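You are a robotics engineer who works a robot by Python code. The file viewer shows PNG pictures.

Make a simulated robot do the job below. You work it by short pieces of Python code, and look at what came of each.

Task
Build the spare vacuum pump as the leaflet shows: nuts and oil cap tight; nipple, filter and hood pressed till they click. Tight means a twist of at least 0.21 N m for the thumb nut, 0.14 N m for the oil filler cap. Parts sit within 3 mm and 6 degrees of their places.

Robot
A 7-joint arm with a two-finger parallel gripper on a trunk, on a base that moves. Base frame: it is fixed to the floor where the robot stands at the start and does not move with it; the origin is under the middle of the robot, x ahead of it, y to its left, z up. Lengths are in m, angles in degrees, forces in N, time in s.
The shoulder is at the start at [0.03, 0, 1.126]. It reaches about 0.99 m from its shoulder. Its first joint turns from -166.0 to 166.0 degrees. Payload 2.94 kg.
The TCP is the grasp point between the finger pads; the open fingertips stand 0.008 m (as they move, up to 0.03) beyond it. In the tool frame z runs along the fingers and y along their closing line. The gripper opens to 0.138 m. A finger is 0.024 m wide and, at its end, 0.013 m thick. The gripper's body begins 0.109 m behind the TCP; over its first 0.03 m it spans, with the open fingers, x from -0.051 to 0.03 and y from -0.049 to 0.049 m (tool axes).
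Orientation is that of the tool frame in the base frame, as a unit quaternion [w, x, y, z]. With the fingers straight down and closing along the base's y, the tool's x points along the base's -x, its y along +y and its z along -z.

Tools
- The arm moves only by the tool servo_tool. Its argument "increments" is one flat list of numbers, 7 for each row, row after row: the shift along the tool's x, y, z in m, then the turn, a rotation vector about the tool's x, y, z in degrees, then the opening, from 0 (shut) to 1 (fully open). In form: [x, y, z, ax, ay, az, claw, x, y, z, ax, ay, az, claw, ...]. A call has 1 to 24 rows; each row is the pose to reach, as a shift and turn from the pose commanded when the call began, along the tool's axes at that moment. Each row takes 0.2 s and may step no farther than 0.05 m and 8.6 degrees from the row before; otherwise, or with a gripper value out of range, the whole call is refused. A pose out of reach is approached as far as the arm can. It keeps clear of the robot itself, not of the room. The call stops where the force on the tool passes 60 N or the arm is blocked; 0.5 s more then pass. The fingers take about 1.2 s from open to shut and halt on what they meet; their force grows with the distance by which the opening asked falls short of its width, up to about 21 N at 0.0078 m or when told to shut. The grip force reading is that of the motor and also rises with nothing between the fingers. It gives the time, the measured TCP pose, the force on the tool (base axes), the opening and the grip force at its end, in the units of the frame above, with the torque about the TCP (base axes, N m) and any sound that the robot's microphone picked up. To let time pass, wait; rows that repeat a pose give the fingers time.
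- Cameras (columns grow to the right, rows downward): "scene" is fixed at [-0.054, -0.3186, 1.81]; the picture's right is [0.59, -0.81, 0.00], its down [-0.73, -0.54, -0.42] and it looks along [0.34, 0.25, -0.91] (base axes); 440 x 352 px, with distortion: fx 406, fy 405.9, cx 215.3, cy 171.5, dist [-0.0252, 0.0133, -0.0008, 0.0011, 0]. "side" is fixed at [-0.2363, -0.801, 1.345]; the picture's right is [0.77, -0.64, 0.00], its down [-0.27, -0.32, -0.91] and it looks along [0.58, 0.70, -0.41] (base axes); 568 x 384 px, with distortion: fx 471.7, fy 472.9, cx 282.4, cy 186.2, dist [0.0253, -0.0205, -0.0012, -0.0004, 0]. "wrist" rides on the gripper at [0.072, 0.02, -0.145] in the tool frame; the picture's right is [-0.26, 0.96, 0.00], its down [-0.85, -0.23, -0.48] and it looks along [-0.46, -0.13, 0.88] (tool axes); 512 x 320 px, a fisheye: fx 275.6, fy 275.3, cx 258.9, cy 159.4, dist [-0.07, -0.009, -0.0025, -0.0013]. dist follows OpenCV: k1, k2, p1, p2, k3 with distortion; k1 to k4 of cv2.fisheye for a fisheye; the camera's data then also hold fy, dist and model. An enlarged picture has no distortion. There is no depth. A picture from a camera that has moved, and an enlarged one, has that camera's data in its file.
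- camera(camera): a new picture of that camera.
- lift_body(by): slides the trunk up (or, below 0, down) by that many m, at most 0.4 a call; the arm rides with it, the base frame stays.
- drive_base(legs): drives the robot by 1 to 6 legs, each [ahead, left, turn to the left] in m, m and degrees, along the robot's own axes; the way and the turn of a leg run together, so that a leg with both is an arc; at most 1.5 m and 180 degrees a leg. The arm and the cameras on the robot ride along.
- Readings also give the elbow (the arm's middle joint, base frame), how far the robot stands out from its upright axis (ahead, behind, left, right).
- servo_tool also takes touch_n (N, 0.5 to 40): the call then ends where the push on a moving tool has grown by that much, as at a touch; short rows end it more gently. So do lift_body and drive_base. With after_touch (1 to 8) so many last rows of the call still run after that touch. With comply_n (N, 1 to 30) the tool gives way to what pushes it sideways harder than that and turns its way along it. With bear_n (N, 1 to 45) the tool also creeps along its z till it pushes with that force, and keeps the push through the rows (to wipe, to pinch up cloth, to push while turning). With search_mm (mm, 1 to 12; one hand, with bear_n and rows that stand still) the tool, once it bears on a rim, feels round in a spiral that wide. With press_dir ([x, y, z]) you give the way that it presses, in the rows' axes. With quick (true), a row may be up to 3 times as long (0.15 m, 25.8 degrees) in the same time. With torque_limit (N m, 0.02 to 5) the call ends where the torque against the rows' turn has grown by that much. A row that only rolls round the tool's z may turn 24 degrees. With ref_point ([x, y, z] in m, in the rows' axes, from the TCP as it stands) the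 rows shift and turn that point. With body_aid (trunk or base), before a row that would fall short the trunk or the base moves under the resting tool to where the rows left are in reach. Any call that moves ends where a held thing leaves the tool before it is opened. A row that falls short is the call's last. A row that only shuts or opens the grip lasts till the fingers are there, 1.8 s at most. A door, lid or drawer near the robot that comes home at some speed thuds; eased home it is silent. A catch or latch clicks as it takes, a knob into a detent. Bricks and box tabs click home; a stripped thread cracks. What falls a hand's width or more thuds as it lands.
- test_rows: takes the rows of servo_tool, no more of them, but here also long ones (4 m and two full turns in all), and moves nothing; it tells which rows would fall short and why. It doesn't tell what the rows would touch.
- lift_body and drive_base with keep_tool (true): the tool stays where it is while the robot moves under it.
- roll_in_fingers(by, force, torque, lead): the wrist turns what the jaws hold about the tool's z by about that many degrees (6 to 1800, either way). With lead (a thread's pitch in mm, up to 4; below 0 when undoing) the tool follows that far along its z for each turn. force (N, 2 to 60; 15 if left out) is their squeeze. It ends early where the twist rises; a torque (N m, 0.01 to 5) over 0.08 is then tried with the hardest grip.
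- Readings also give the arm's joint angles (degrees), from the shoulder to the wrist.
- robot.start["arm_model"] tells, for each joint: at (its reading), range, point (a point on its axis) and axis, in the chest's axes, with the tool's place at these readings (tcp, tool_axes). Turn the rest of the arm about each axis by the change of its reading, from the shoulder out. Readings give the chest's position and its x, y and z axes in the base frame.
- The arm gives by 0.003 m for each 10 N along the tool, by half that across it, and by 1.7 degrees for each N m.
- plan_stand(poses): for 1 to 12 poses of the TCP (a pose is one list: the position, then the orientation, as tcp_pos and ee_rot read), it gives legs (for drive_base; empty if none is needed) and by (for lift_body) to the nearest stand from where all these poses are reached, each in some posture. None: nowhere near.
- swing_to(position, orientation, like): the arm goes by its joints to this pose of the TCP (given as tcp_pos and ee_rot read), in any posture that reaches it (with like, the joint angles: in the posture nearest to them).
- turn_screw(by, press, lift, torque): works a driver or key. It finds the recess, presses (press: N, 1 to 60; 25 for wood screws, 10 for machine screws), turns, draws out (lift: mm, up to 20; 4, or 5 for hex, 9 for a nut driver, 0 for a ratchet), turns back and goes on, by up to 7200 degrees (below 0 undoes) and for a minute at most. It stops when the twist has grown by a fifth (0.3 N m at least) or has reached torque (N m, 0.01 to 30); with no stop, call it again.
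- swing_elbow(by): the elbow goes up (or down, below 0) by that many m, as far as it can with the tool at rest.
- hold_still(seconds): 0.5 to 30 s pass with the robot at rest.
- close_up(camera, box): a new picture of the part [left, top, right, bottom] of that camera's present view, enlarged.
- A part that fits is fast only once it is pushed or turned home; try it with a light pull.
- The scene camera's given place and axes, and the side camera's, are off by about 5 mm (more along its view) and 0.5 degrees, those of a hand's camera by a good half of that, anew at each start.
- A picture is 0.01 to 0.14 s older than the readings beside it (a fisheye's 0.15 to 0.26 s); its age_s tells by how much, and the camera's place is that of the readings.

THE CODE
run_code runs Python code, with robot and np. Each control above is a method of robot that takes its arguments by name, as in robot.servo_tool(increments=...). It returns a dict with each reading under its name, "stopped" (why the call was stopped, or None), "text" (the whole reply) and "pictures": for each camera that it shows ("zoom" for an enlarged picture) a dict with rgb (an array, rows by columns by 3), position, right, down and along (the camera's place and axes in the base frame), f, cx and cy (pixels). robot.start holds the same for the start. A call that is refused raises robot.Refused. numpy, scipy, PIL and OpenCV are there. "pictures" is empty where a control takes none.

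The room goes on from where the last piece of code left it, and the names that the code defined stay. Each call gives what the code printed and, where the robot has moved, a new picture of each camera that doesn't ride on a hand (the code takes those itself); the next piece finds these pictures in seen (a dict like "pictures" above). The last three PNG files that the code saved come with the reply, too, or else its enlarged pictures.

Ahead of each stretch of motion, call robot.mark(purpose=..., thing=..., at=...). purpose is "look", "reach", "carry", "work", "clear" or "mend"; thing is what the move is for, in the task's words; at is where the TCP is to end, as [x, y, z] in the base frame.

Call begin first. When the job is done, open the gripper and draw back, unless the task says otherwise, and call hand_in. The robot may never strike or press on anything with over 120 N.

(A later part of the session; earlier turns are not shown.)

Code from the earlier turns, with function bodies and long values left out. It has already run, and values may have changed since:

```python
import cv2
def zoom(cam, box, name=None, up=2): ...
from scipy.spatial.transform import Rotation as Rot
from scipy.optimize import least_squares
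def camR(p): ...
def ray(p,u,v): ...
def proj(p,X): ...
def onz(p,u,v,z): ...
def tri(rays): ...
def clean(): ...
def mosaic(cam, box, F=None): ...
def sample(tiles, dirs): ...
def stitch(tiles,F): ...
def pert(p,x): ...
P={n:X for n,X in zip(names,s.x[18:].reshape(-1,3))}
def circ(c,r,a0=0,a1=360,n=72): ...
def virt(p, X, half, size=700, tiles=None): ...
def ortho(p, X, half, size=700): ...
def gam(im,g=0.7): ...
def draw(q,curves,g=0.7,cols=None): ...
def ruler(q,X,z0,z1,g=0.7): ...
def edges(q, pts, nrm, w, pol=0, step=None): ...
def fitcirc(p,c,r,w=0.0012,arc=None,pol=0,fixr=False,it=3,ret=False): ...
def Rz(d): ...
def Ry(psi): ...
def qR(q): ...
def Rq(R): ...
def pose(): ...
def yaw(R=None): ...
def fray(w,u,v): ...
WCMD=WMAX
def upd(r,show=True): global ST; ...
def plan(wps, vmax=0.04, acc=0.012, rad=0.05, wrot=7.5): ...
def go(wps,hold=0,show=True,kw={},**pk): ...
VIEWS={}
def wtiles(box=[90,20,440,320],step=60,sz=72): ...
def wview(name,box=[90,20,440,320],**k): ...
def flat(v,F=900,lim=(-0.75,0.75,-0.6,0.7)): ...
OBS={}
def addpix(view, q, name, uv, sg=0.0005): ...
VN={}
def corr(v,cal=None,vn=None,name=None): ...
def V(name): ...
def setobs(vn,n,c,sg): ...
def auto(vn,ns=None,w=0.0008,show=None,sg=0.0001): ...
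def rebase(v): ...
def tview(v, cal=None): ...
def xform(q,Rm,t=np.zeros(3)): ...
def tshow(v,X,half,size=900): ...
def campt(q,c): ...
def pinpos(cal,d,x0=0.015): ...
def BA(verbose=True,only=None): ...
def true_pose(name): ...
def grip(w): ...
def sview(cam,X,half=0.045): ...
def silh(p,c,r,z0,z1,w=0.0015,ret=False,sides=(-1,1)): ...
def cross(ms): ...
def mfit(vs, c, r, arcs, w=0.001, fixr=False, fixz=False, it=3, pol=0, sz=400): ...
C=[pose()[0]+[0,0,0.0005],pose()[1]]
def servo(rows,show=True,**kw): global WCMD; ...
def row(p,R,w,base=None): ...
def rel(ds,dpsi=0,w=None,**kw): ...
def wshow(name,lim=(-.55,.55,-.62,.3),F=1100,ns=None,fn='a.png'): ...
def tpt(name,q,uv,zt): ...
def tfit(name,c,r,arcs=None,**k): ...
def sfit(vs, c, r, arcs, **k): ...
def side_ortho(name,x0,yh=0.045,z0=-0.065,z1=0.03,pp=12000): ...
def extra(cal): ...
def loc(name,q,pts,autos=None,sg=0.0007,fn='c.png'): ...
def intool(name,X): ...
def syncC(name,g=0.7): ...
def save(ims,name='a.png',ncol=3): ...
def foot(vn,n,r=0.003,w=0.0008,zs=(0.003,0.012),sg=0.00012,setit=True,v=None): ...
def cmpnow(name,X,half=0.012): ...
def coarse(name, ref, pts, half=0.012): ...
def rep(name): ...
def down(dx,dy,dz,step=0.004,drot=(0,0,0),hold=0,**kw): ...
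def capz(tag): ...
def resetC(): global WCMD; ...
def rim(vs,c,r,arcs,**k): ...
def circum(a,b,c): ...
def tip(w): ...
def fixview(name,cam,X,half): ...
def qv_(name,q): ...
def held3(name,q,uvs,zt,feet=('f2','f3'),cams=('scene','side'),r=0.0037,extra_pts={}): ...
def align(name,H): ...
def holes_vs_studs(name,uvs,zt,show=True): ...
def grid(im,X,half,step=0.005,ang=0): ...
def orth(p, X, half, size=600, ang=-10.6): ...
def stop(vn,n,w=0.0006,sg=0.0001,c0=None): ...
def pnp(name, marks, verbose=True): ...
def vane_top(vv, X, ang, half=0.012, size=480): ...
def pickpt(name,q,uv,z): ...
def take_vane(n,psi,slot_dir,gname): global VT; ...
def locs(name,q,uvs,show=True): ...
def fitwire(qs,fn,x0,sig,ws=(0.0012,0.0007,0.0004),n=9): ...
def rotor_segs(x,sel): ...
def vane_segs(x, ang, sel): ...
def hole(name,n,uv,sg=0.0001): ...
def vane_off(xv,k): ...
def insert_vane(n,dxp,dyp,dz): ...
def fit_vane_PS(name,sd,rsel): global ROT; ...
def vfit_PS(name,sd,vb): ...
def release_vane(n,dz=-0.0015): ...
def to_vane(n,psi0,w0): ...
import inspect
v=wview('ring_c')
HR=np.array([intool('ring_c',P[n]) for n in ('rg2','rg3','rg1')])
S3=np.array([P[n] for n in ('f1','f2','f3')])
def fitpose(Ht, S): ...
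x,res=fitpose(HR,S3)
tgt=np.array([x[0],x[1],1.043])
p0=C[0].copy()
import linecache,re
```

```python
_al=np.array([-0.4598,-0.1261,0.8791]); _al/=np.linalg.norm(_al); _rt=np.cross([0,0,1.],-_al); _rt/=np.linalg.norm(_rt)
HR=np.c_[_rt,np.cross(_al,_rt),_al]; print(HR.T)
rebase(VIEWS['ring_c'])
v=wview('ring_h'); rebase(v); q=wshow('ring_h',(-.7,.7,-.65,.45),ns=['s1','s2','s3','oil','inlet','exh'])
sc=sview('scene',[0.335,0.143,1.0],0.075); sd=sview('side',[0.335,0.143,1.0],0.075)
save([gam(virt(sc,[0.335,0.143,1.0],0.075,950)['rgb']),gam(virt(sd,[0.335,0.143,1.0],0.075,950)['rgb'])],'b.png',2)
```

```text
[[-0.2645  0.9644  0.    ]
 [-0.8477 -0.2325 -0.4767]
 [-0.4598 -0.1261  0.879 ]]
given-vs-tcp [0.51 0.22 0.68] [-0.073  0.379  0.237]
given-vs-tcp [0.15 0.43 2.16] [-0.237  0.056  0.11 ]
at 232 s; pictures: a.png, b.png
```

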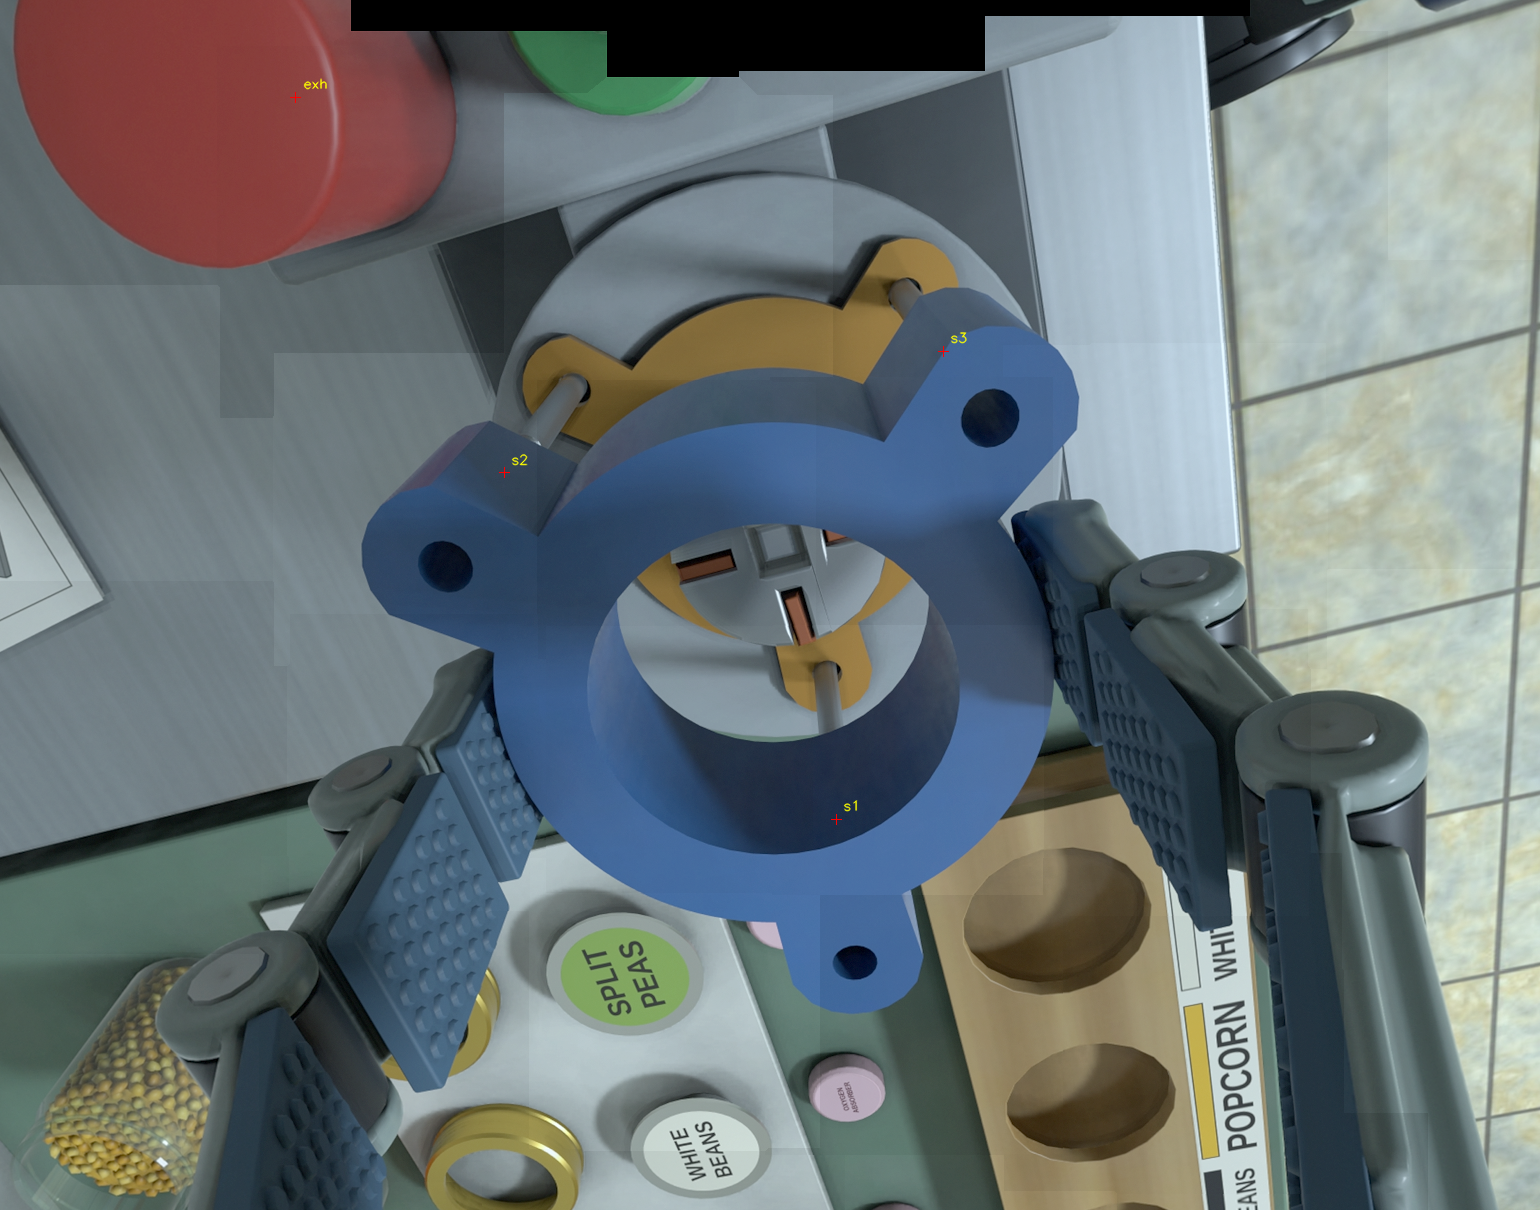

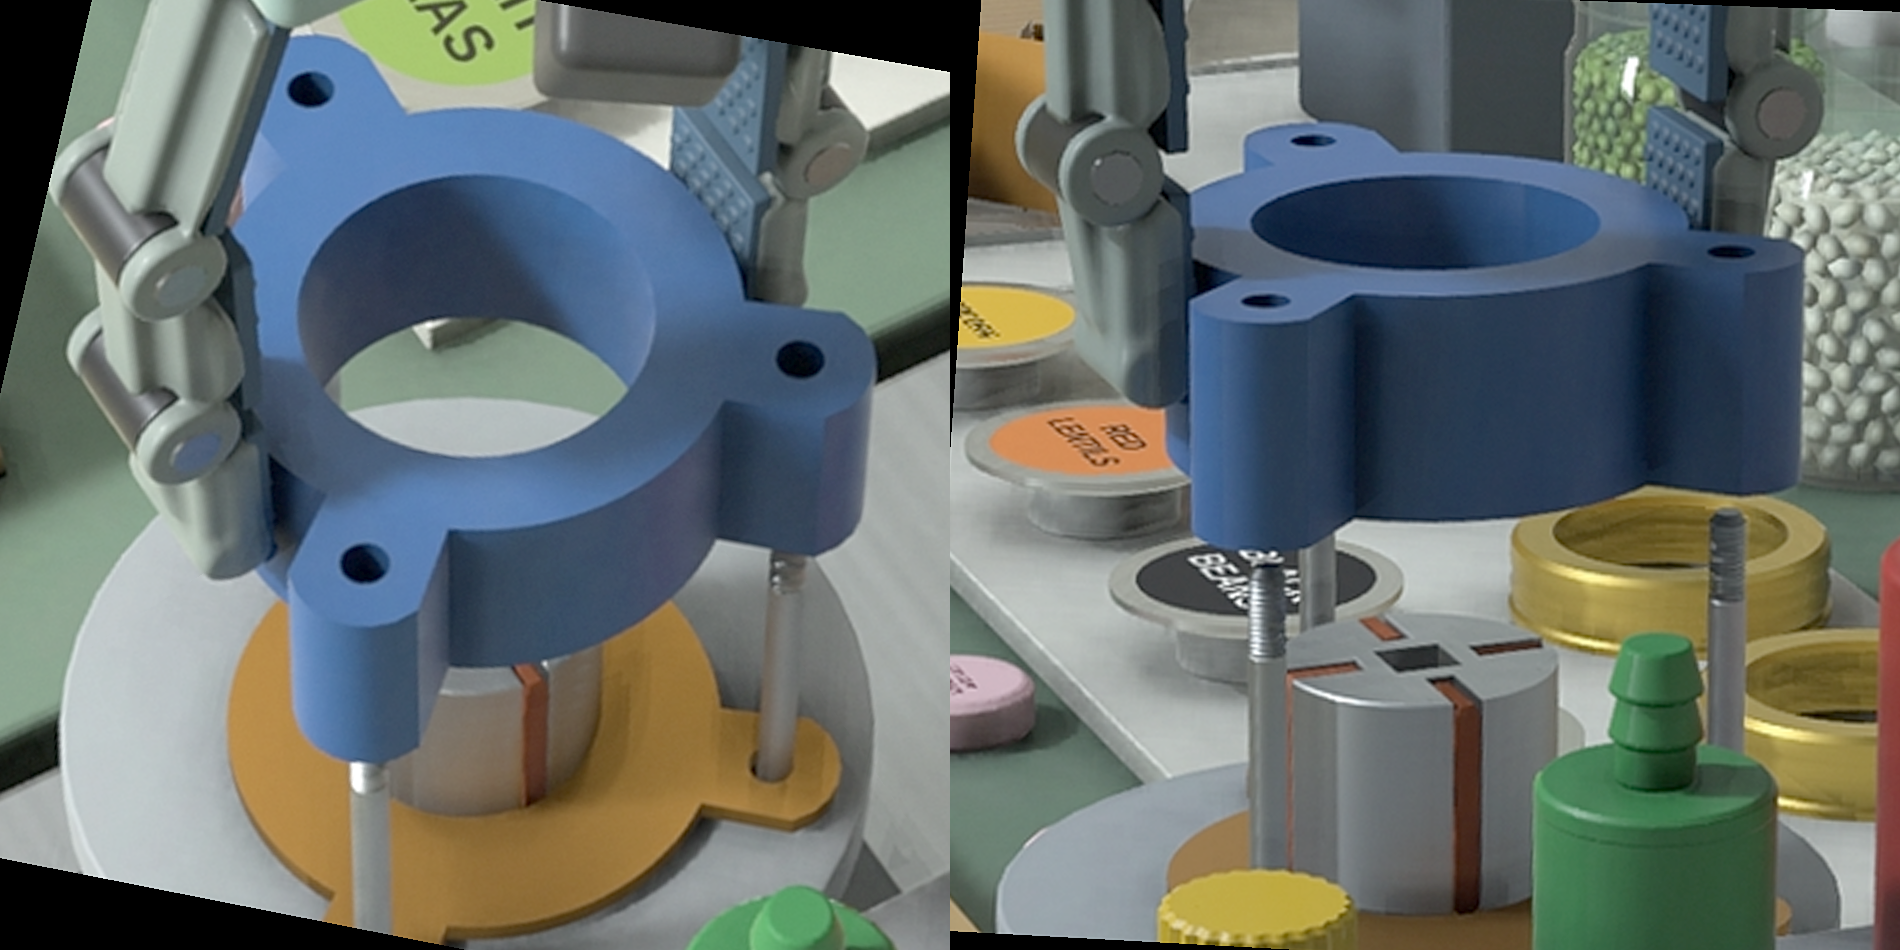

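```python
d_,dps=held3('ring_h',q,[(854,962),(445,566),(990,418)],-0.0008,feet=(),r=0.00376)
```

```text
scene [-4.11  1.84 -1.4 ] [-0.488  0.188  0.   ] sd [0.82 0.91 1.84] [0.048 0.046 0.043]
side [ 0.41 -4.11  6.88] [-0.029 -0.11   0.07 ] sd [0.8  0.8  1.83] [0.03  0.04  0.043]
wrist [-0.48 -1.77  0.  ] [-0.035  0.101  0.035] sd [0.16 0.86 1.54] [0.042 0.044 0.042]
  ring_h 3 med 0.02 [] (array([ 0.2 , -0.44,  0.04]), array([-0.014,  0.001, -0.014]))
  ring_hscene 3 med 0.03 [] 
  ring_hside 3 med 0.02 [] 
true [0.3355 0.1434 1.0408] yaw 79.52 tilt [-0.06  0.24] true-C [ 0.09  0.59 -2.16] [0.24 0.06 0.17]
holes [[0.3441 0.1933 1.0419]
 [0.3664 0.1038 1.0416]
 [0.2917 0.1175 1.0415]] hole->stud mm [[0.2, -0.49], [-0.21, -0.61], [-0.17, -0.2]]
shift mm [-0.03 -0.44] dpsi -0.28 part up-vector tilt [-0.1  -0.25]
at 232 s; pictures: c.png
```

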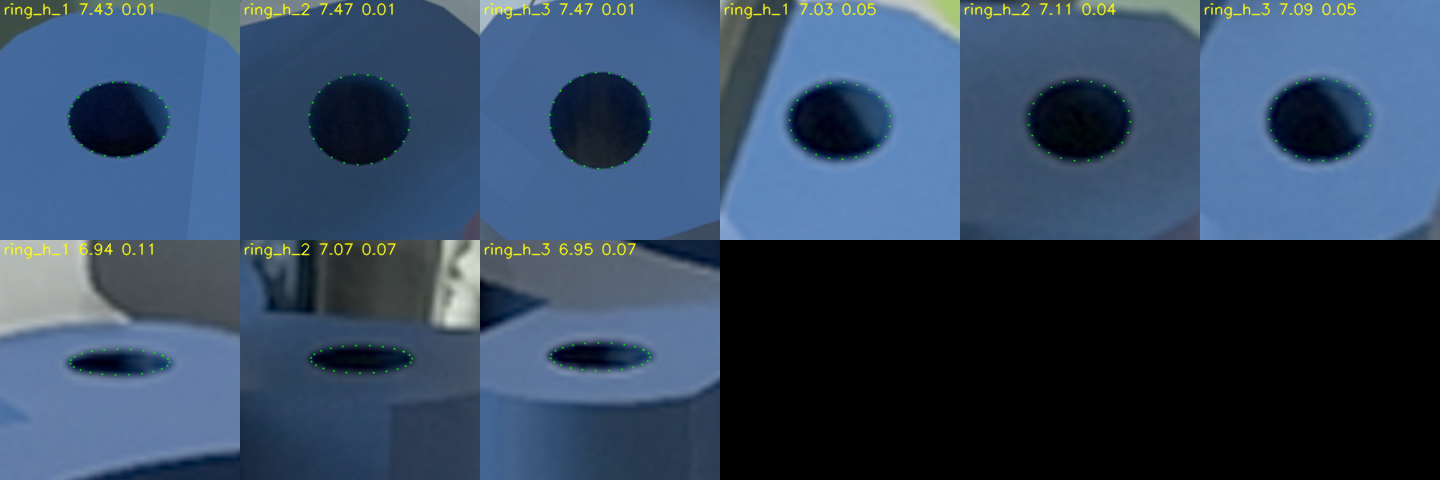

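```python
r=down(-0.0001,-0.0004,-0.076,step=0.0035,drot=(-0.2,0.05,-0.25),touch_n=5)
```

```text
t=234.0 [0.335  0.1432 1.0181] yaw 79.45 tilt [-0.29 -0.54] w 0.0817 gf 21.3 F [0.0, 0.9, -9.0] M [0.02, -0.01, 0.0] j7 -53.6 | stopped in row 9: the force on the tool changed by as much as was asked; the commanded pose now lies on the row's line, as far along as the tool got ["joints allow a turn about the tool's z of: [240.0, -170.0]", "stopped in row 9: the force on the tool changed by as much as was asked; the commanded pose now lies on the row's line, as far along as the tool got"]
at 234 s; pictures: scene, side
```

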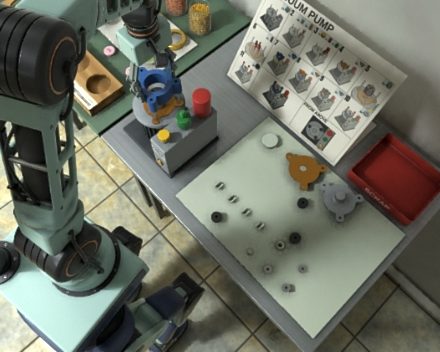

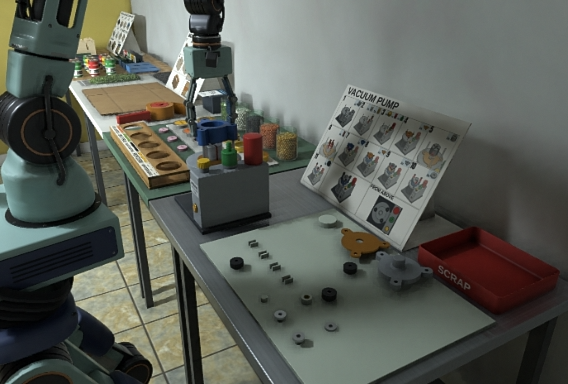

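```python
v=wview('ring_h2'); rebase(v); q=wshow('ring_h2',(-.7,.7,-.65,.45),ns=['s1','s2','s3'])
d_,dps=held3('ring_h2',q,[(854,962),(445,566),(990,418)],-0.0008,feet=(),r=0.00376)
```

```text
given-vs-tcp [ 0.16 -0.12  1.3 ] [-0.032 -0.086  0.227]
scene [-4.28  1.88 -1.5 ] [-0.491  0.178 -0.001] sd [0.82 0.91 1.83] [0.048 0.046 0.043]
side [ 0.38 -4.02  6.95] [-0.034 -0.11   0.067] sd [0.79 0.79 1.83] [0.03  0.04  0.042]
wrist [-0.5  -1.77 -0.02] [-0.037  0.105  0.027] sd [0.16 0.86 1.54] [0.042 0.044 0.042]
  ring_h2 3 med 0.07 [] (array([0.36, 0.05, 0.37]), array([ 0.017, -0.015,  0.115]))
  ring_h2scene 2 med 0.07 [] 
  ring_h2side 2 med 1.25 [('ring_h2_3', 2.43)] 
true [0.3354 0.1432 1.0185] yaw 79.56 tilt [-0.28 -0.53] true-C [ 0.36  0.18 -2.33] [ 0.02 -0.01  0.12]
holes [[0.3434 0.1923 1.0187]
 [0.3667 0.1047 1.0201]
 [0.2918 0.1183 1.0203]] hole->stud mm [[0.85, 0.43], [-0.57, -1.51], [-0.3, -1.05]]
shift mm [ 0.04 -0.72] dpsi -0.55 part up-vector tilt [0.32 1.  ]
at 234 s; pictures: a.png, c.png
```

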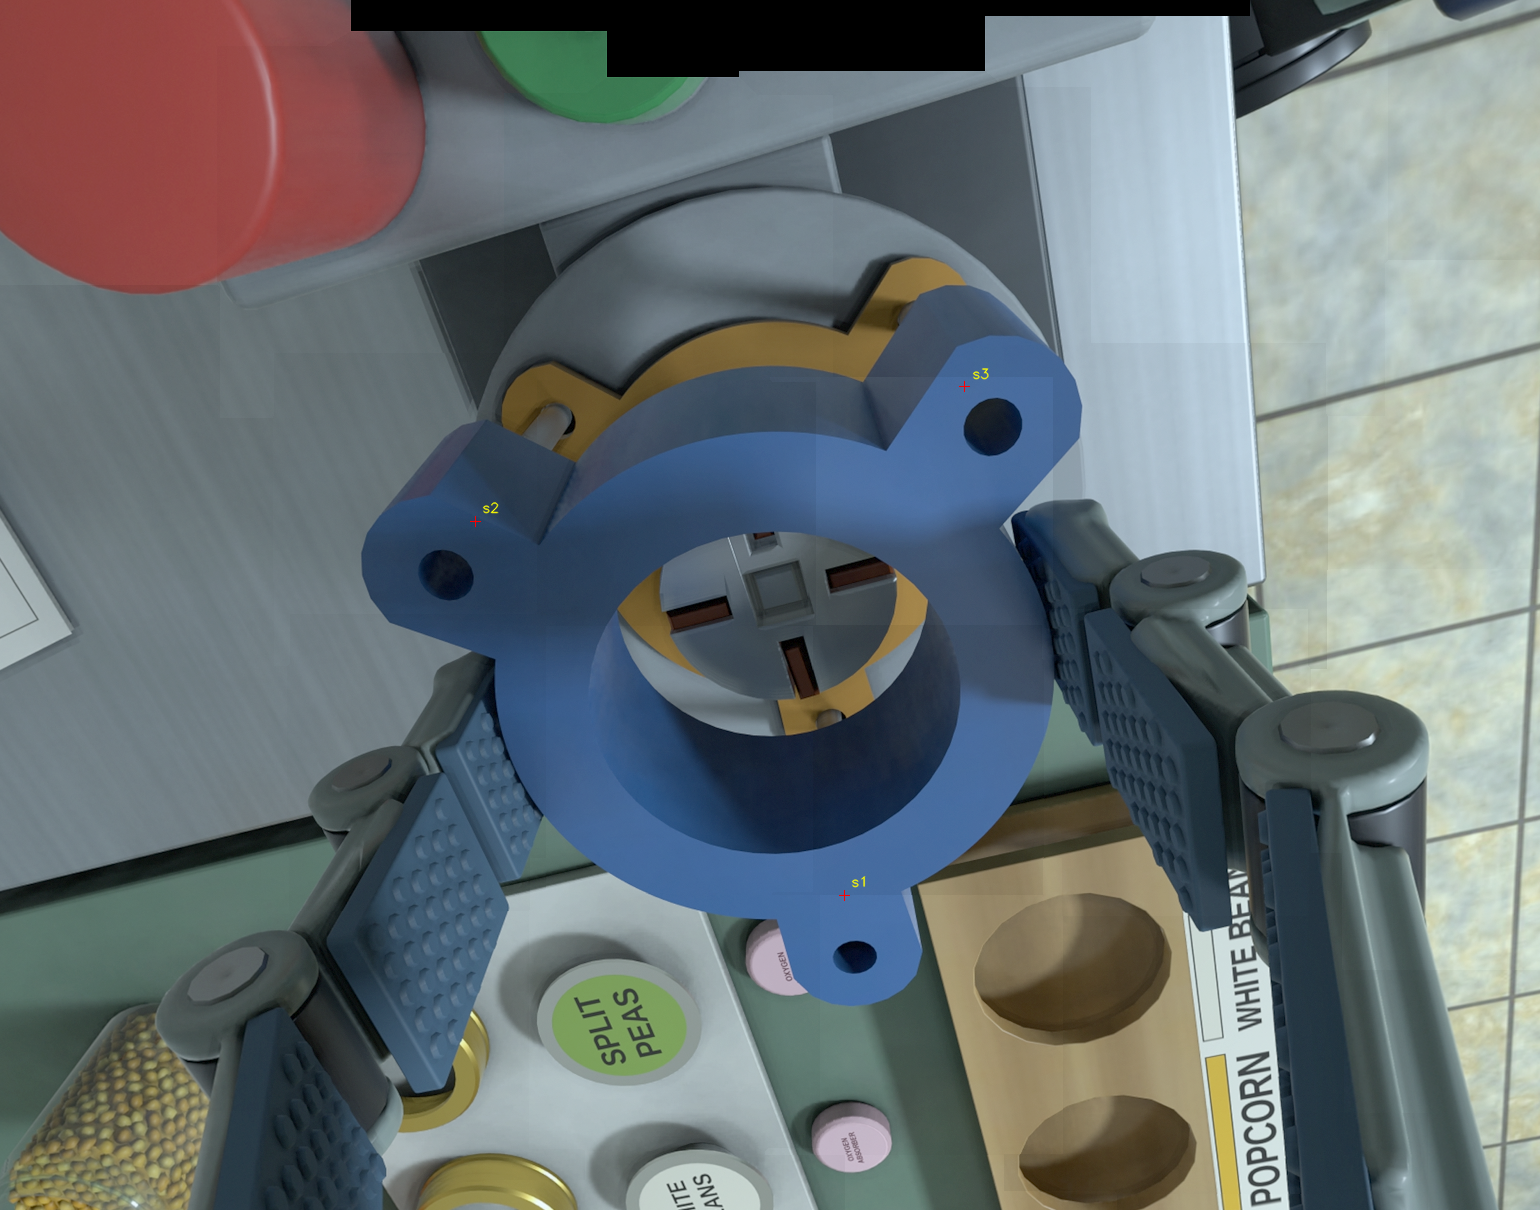

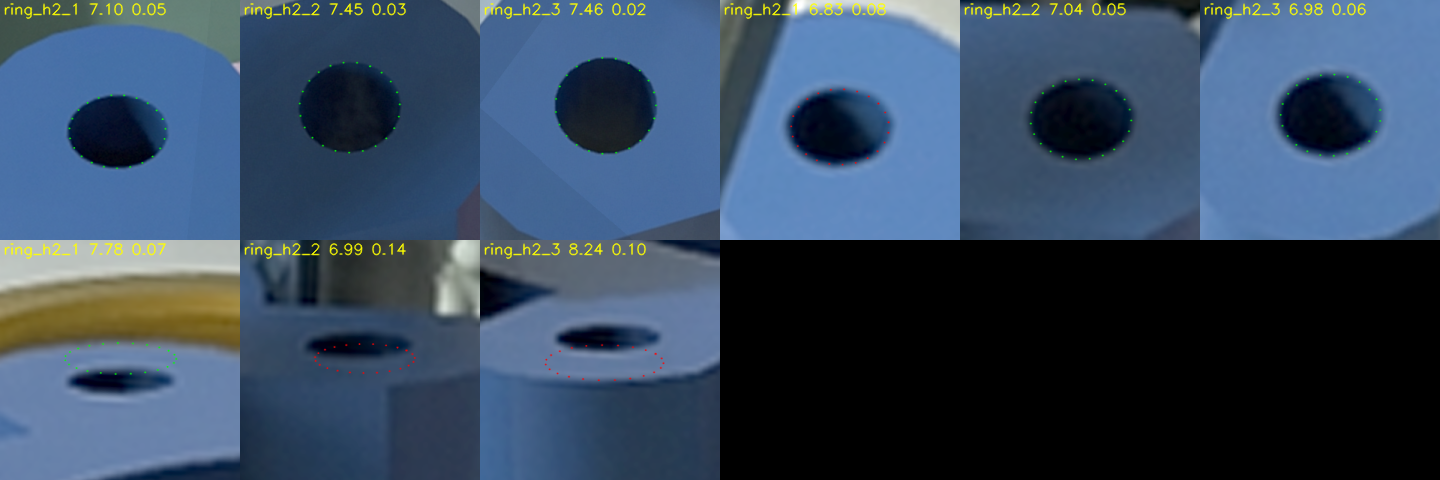

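```python
def dropobs(prefix):
    for k in [k for k in OBS if k[1].startswith(prefix)]: del OBS[k]
dropobs('ring_h2_'); VN.pop('ring_h2',None); BA(False)
def bestcirc(vv,X,r,w=0.0008,dzs=(0,0.001,-0.001,0.002,-0.002,0.003,-0.003),rr=0.0035):
    best=None
    for dz in dzs:
        c,r_,e,qq=fitcirc(vv,X+[0,0,dz],r,w=w,ret=True)
        sc_=e+abs(r_-rr)*400
        if best is None or sc_<best[0]: best=(sc_,c,r_,e,qq)
    return best[1:]
def tri(rays):
    A=np.zeros((3,3)); b=np.zeros(3)
    for o,X,wt in rays:
        d=(X-o)/np.linalg.norm(X-o); M=(np.eye(3)-np.outer(d,d))*wt; A+=M; b+=M@o
    return np.linalg.solve(A,b)
def holes3(name,G,r=0.0036,cams=('scene','side')):
    ims=[]; out=[]
    for g in G:
        rays=[]
        for vn in [name]+[name+c for c in cams]:
            vv=V(vn); c,r_,e,qq=bestcirc(vv,np.array(g),r,rr=0.00372 if vn==name else 0.0035)
            im=cv2.resize(draw(qq,[circ(c,r_,n=24)],cols=[(0,255,0)]),(240,240),interpolation=cv2.INTER_AREA); cv2.putText(im,'%.2f %.2f'%(2000*r_,e),(3,14),0,0.5,(255,255,0),1,cv2.LINE_AA); ims.append(im)
            rays.append((np.array(vv['position']),c,0.3 if vn==name else 1))
        X=tri(rays); out.append(X); print(np.round(X*1000,2),[round(1000*float(np.linalg.norm(np.cross((c-o)/np.linalg.norm(c-o),X-o))),2) for o,c,w_ in rays])
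    save(ims,'c.png',3); return np.array(out)
H2=holes3('ring_h2',[P['ring_h2_1']+[0,0,-0.002],P['ring_h2_2']+[0,0,0.001],P['ring_h2_3']+[0,0,0.001]])
align('ring_h2',H2)
nrm=np.cross(H2[2]-H2[0],H2[1]-H2[0]); nrm/=np.linalg.norm(nrm)*np.sign(nrm[2])
Bt=H2-0.0365*nrm; print('bottom',Bt,'-> stud',np.round(1000*(S3-Bt)[:,:2],2))
```

```text
[ 343.89  193.37 1017.01] [0.36, 0.11, 0.03]
[ 366.43  104.43 1020.52] [0.51, 0.12, 0.05]
[ 290.44  116.22 1024.86] [1.41, 0.61, 0.33]
true [0.335  0.1432 1.0181] yaw 79.45 tilt [-0.29 -0.54] true-C [ 0.    0.13 -2.7 ] [0. 0. 0.]
holes [[0.3439 0.1934 1.017 ]
 [0.3664 0.1044 1.0205]
 [0.2904 0.1162 1.0249]] hole->stud mm [[0.36, -0.6], [-0.24, -1.21], [1.04, 1.05]]
shift mm [ 0.45 -0.27] dpsi -0.72 part up-vector tilt [3.75 3.2 ]
bottom [[0.3415 0.1913 0.9806]
 [0.364  0.1024 0.9842]
 [0.288  0.1142 0.9885]] -> stud [[2.79 1.38]
 [2.19 0.79]
 [3.48 3.04]]
at 234 s; pictures: c.png
```

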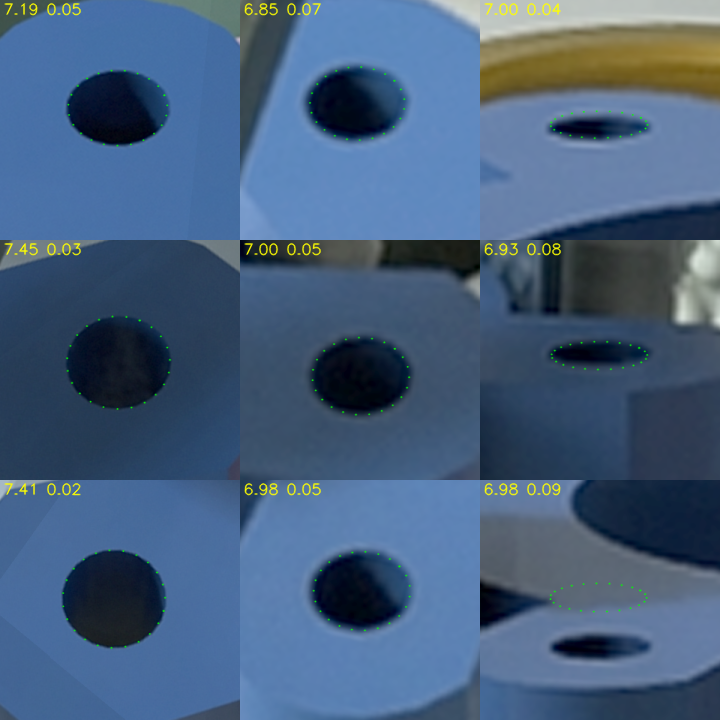

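```python
from scipy import ndimage as ndi
def blob(vv,X,half=0.007,size=300):
    qq=virt(vv,X,half,size); g=cv2.GaussianBlur(qq['rgb'].astype(float).sum(2),(0,0),2)
    yy,xx=np.mgrid[:size,:size]; m0=(abs(xx-size/2)<size*.3)&(abs(yy-size/2)<size*.27)
    k=np.argmin(np.where(m0,g,1e9)); y0,x0=divmod(k,size); lo=g[y0,x0]; hi=np.median(g[max(0,y0-40):y0+40,max(0,x0-100):x0+100])
    lab,_=ndi.label(g<lo+0.6*(hi-lo)); ys,xs=np.nonzero(lab==lab[y0,x0])
    u,v_=(xs.min()+xs.max())/2,(ys.min()+ys.max())/2
    return onz(qq,u,v_,X[2])
def holes3(name,G,r=0.0036,cams=('scene','side'),wr=0.3):
    ims=[]; out=[]
    for g in G:
        rays=[]
        for vn in [name]+[name+c for c in cams]:
            vv=V(vn); g_=np.array(g)
            if vn.endswith('side'):
                g_=blob(vv,g_); c,r_,e,qq=fitcirc(vv,g_,0.0035,w=0.0008,ret=True)
            else: c,r_,e,qq=bestcirc(vv,g_,r,dzs=(0,0.001,-0.001),rr=0.00372 if vn==name else 0.0035)
            im=cv2.resize(draw(qq,[circ(c,r_,n=24)],cols=[(0,255,0)]),(240,240),interpolation=cv2.INTER_AREA); cv2.putText(im,'%.2f %.2f'%(2000*r_,e),(3,14),0,0.5,(255,255,0),1,cv2.LINE_AA); ims.append(im)
            rays.append((np.array(vv['position']),c,wr if vn==name else 1))
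        X=tri(rays); out.append(X); print(np.round(X*1000,2),[round(1000*float(np.linalg.norm(np.cross((c-o)/np.linalg.norm(c-o),X-o))),2) for o,c,w_ in rays])
    save(ims,'c.png',3); return np.array(out)
H2=holes3('ring_h2',[H2[0],H2[1],[0.2916,0.118,1.021]],wr=0.05)
align('ring_h2',H2)
nrm=np.cross(H2[2]-H2[0],H2[1]-H2[0]); nrm/=np.linalg.norm(nrm)*np.sign(nrm[2])
Bt=H2-0.0365*nrm; print('bottom',Bt,'-> stud',np.round(1000*(S3-Bt)[:,:2],2))
sd=V('ring_h2side'); save([gam(virt(sd,[0.2915,0.1172,0.985],0.02,600)['rgb']),gam(virt(sd,[0.3662,0.1032,0.985],0.02,600)['rgb'])],'b.png',2)
```

```text
[ 344.14  193.7  1016.65] [0.49, 0.05, 0.02]
[ 366.48  104.33 1020.69] [0.64, 0.04, 0.07]
[ 291.68  117.94 1020.87] [0.36, 0.04, 0.06]
true [0.335  0.1432 1.0181] yaw 79.45 tilt [-0.29 -0.54] true-C [ 0.    0.13 -2.7 ] [0. 0. 0.]
holes [[0.3441 0.1937 1.0166]
 [0.3665 0.1043 1.0207]
 [0.2917 0.1179 1.0209]] hole->stud mm [[0.12, -0.93], [-0.29, -1.11], [-0.2, -0.67]]
shift mm [-0.1  -0.91] dpsi -0.29 part up-vector tilt [0.63 2.75]
bottom [[0.3437 0.192  0.9802]
 [0.3661 0.1026 0.9842]
 [0.2913 0.1162 0.9844]] -> stud [[0.56 0.76]
 [0.15 0.59]
 [0.25 1.04]]
at 234 s; pictures: c.png, b.png
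```

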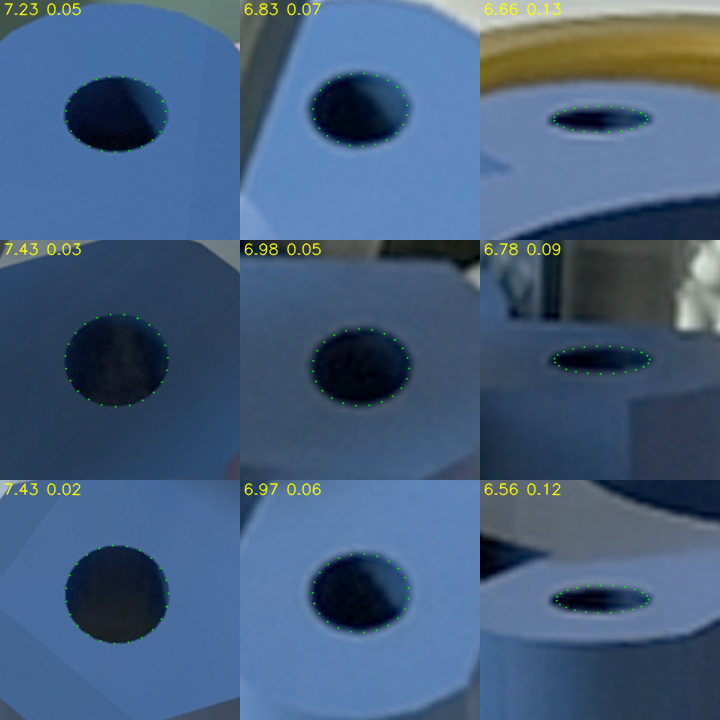

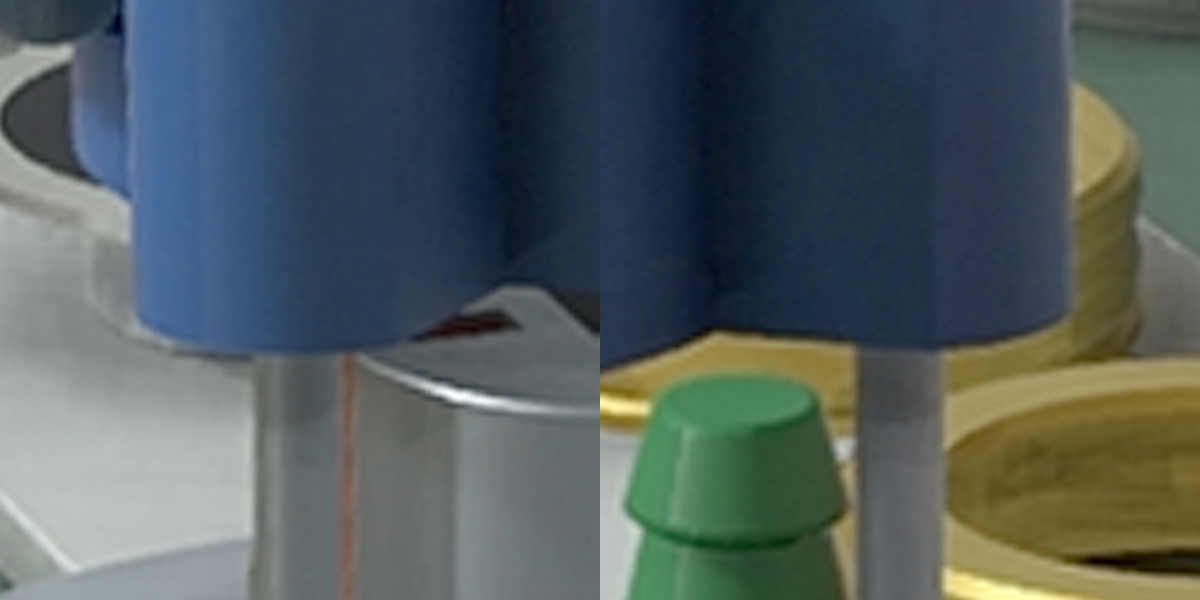

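```python
Bc=Bt.mean(0)+np.array([0,0.0057,0])*0  # near the middle of the ring's bottom
p_t,R_t=true_pose('ring_h2'); Bc=p_t-0.0357*nrm
rv=np.radians([2.6,-0.55,-0.25])
def pivot_rows(Bc,p_true,seq):
    rows=[]
    for sh,fr,rvv in seq:
        Rm=Rot.from_rotvec(np.array(rvv)*fr).as_matrix()
        dp=(Bc+np.array(sh)+Rm@(p_true-Bc))-p_true
        rows.append(row(C[0]+dp,Rm@C[1],WCMD))
    return rows
seq=[([0.0003,0.0009,0.0003],0,rv),([0.0003,0.0009,-0.0005],0.1,rv),([0.0003,0.0009,-0.002],0.35,rv),([0.0003,0.0009,-0.004],0.65,rv),([0.0003,0.0009,-0.006],0.9,rv),([0.0003,0.0009,-0.008],1,rv),([0.0003,0.0009,-0.008],1,rv)]
r=servo(pivot_rows(Bc,p_t,seq),touch_n=6)
def ringlook(name):
    global q
    v=wview(name); rebase(v); q=wshow(name,(-.7,.7,-.65,.45),ns=['s1','s2','s3'])
    p,R=true_pose(name); G=[p+R@h for h in HT]
    for cam in ('scene','side'): fixview(name+cam,cam,np.mean(G,0),0.062)
    H=holes3(name,G,wr=0.05); align(name,H)
    nrm=np.cross(H[2]-H[0],H[1]-H[0]); nrm/=np.linalg.norm(nrm)*np.sign(nrm[2])
    B=H-0.0365*nrm; print('bottom',B,'-> stud',np.round(1000*(S3-B)[:,:2],2)); return H,nrm,B
HT=np.array([intool('ring_h2',h) for h in H2])
H3,nrm3,B3=ringlook('ring_h3')
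```

```text
t=235.7 [0.3361 0.142  1.011 ] yaw 79.13 tilt [0.39 2.4 ] w 0.0817 gf 20.5 F [-0.8, -1.5, -9.9] M [-0.05, -0.04, 0.07] j7 -56.4 | None ["joints allow a turn about the tool's z of: [240.0, -170.0]"]
given-vs-tcp [0.46 0.98 0.88] [-0.225 -0.157  0.154]
[ 345.09  193.24 1011.3 ] [0.28, 0.06, 0.07]
[ 366.54  103.45 1011.03] [0.59, 0.03, 0.01]
[ 291.9   117.74 1011.27] [0.57, 0.03, 0.01]
true [0.3361 0.142  1.011 ] yaw 79.13 tilt [0.39 2.4 ] true-C [ 1.14 -0.34 -1.84] [ 0.35 -0.13 -0.08]
holes [[0.3451 0.1932 1.0113]
 [0.3665 0.1035 1.011 ]
 [0.2919 0.1177 1.0113]] hole->stud mm [[-0.83, -0.47], [-0.34, -0.23], [-0.42, -0.47]]
shift mm [-0.55 -0.38] dpsi 0.25 part up-vector tilt [ 0.16 -0.14]
bottom [[0.345  0.1933 0.9748]
 [0.3664 0.1035 0.9745]
 [0.2918 0.1178 0.9748]] -> stud [[-0.69 -0.62]
 [-0.21 -0.37]
 [-0.27 -0.6 ]]
at 236 s; pictures: scene, side, a.png, c.png
```

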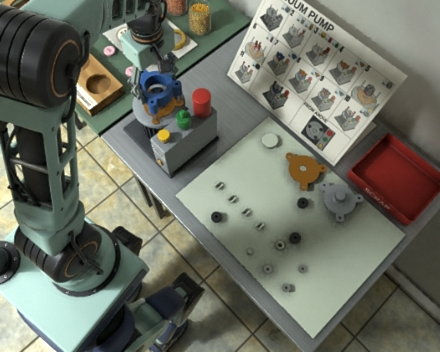

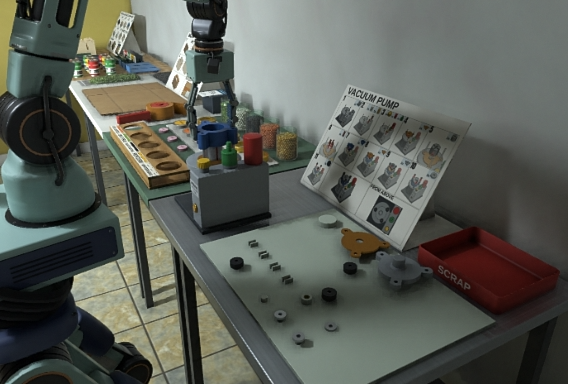

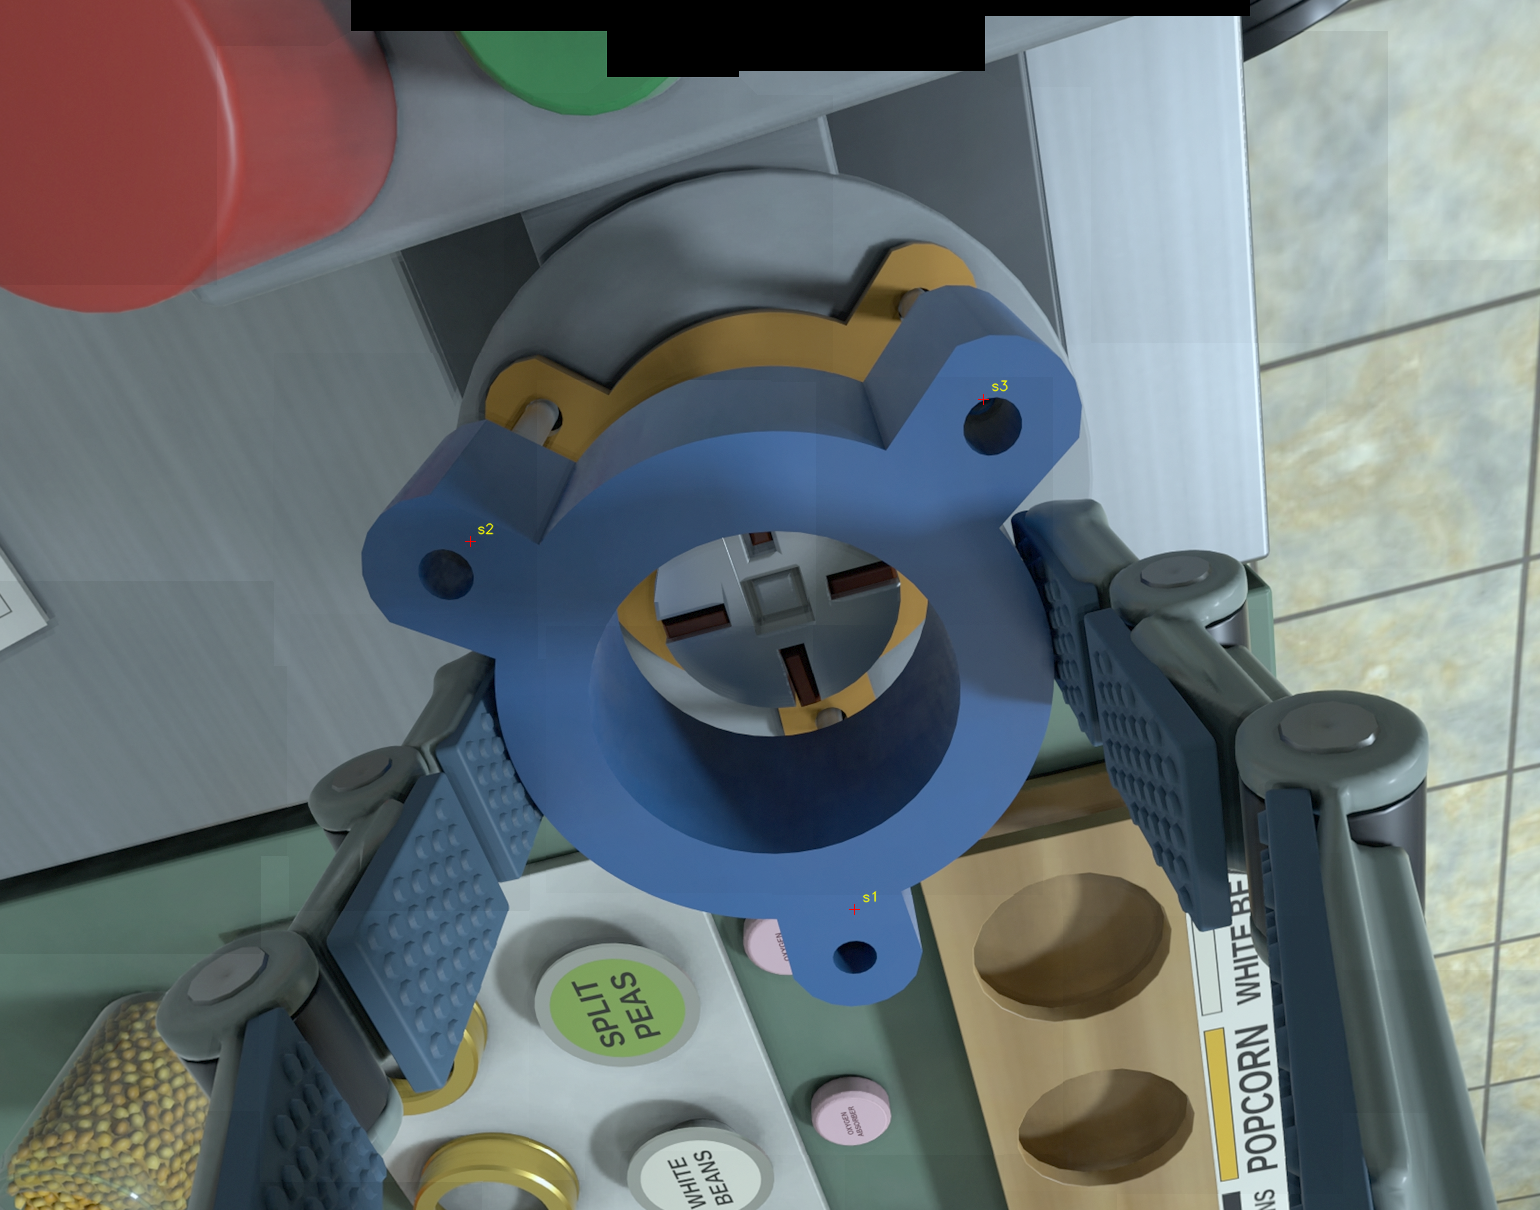

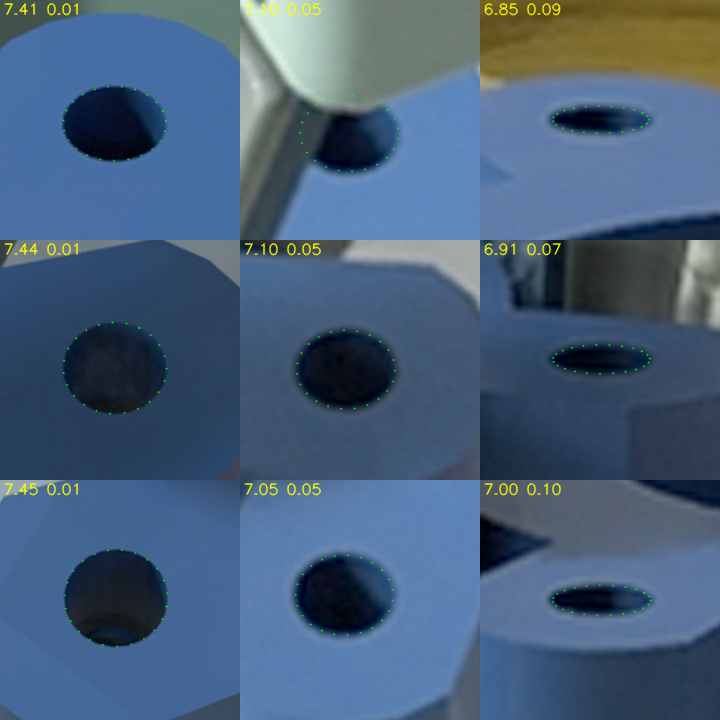

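```python
r=down(-0.0004,-0.0001,-0.048,step=0.004,drot=(0,-0.1,0.2),touch_n=7)
```

```text
t=238.7 [0.334  0.1427 0.9684] yaw 79.13 tilt [0.39 2.4 ] w 0.0817 gf 21.0 F [-0.4, -1.3, -8.6] M [-0.03, -0.07, 0.05] j7 -54.8 | stopped in row 12: the force on the tool changed by as much as was asked; the commanded pose now lies on the row's line, as far along as the tool got ["joints allow a turn about the tool's z of: [290.0, -160.0]", "stopped in row 12: the force on the tool changed by as much as was asked; the commanded pose now lies on the row's line, as far along as the tool got"]
at 239 s; pictures: scene, side
```

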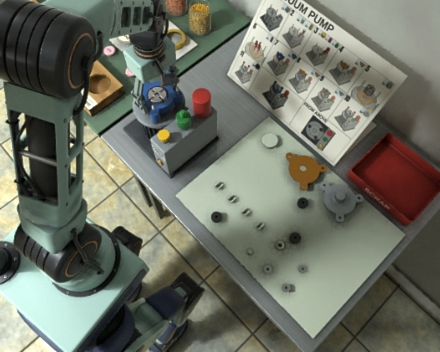

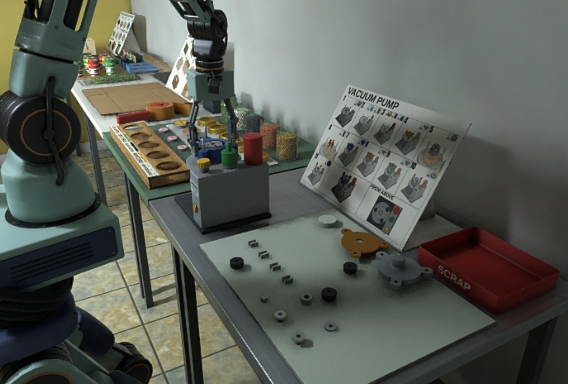

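```python
v=wview('ring_s'); rebase(v); q=wshow('ring_s',(-.7,.7,-.65,.45),ns=['s1','s2','s3'])
sc=sview('scene',[0.335,0.143,0.96],0.075); sd=sview('side',[0.335,0.143,0.96],0.075)
save([gam(virt(sc,[0.335,0.143,0.96],0.075,950)['rgb']),gam(virt(sd,[0.335,0.143,0.96],0.075,950)['rgb'])],'b.png',2)
```

```text
given-vs-tcp [1.56 0.28 0.88] [-0.24   0.004  0.239]
at 239 s; pictures: a.png, b.png
```

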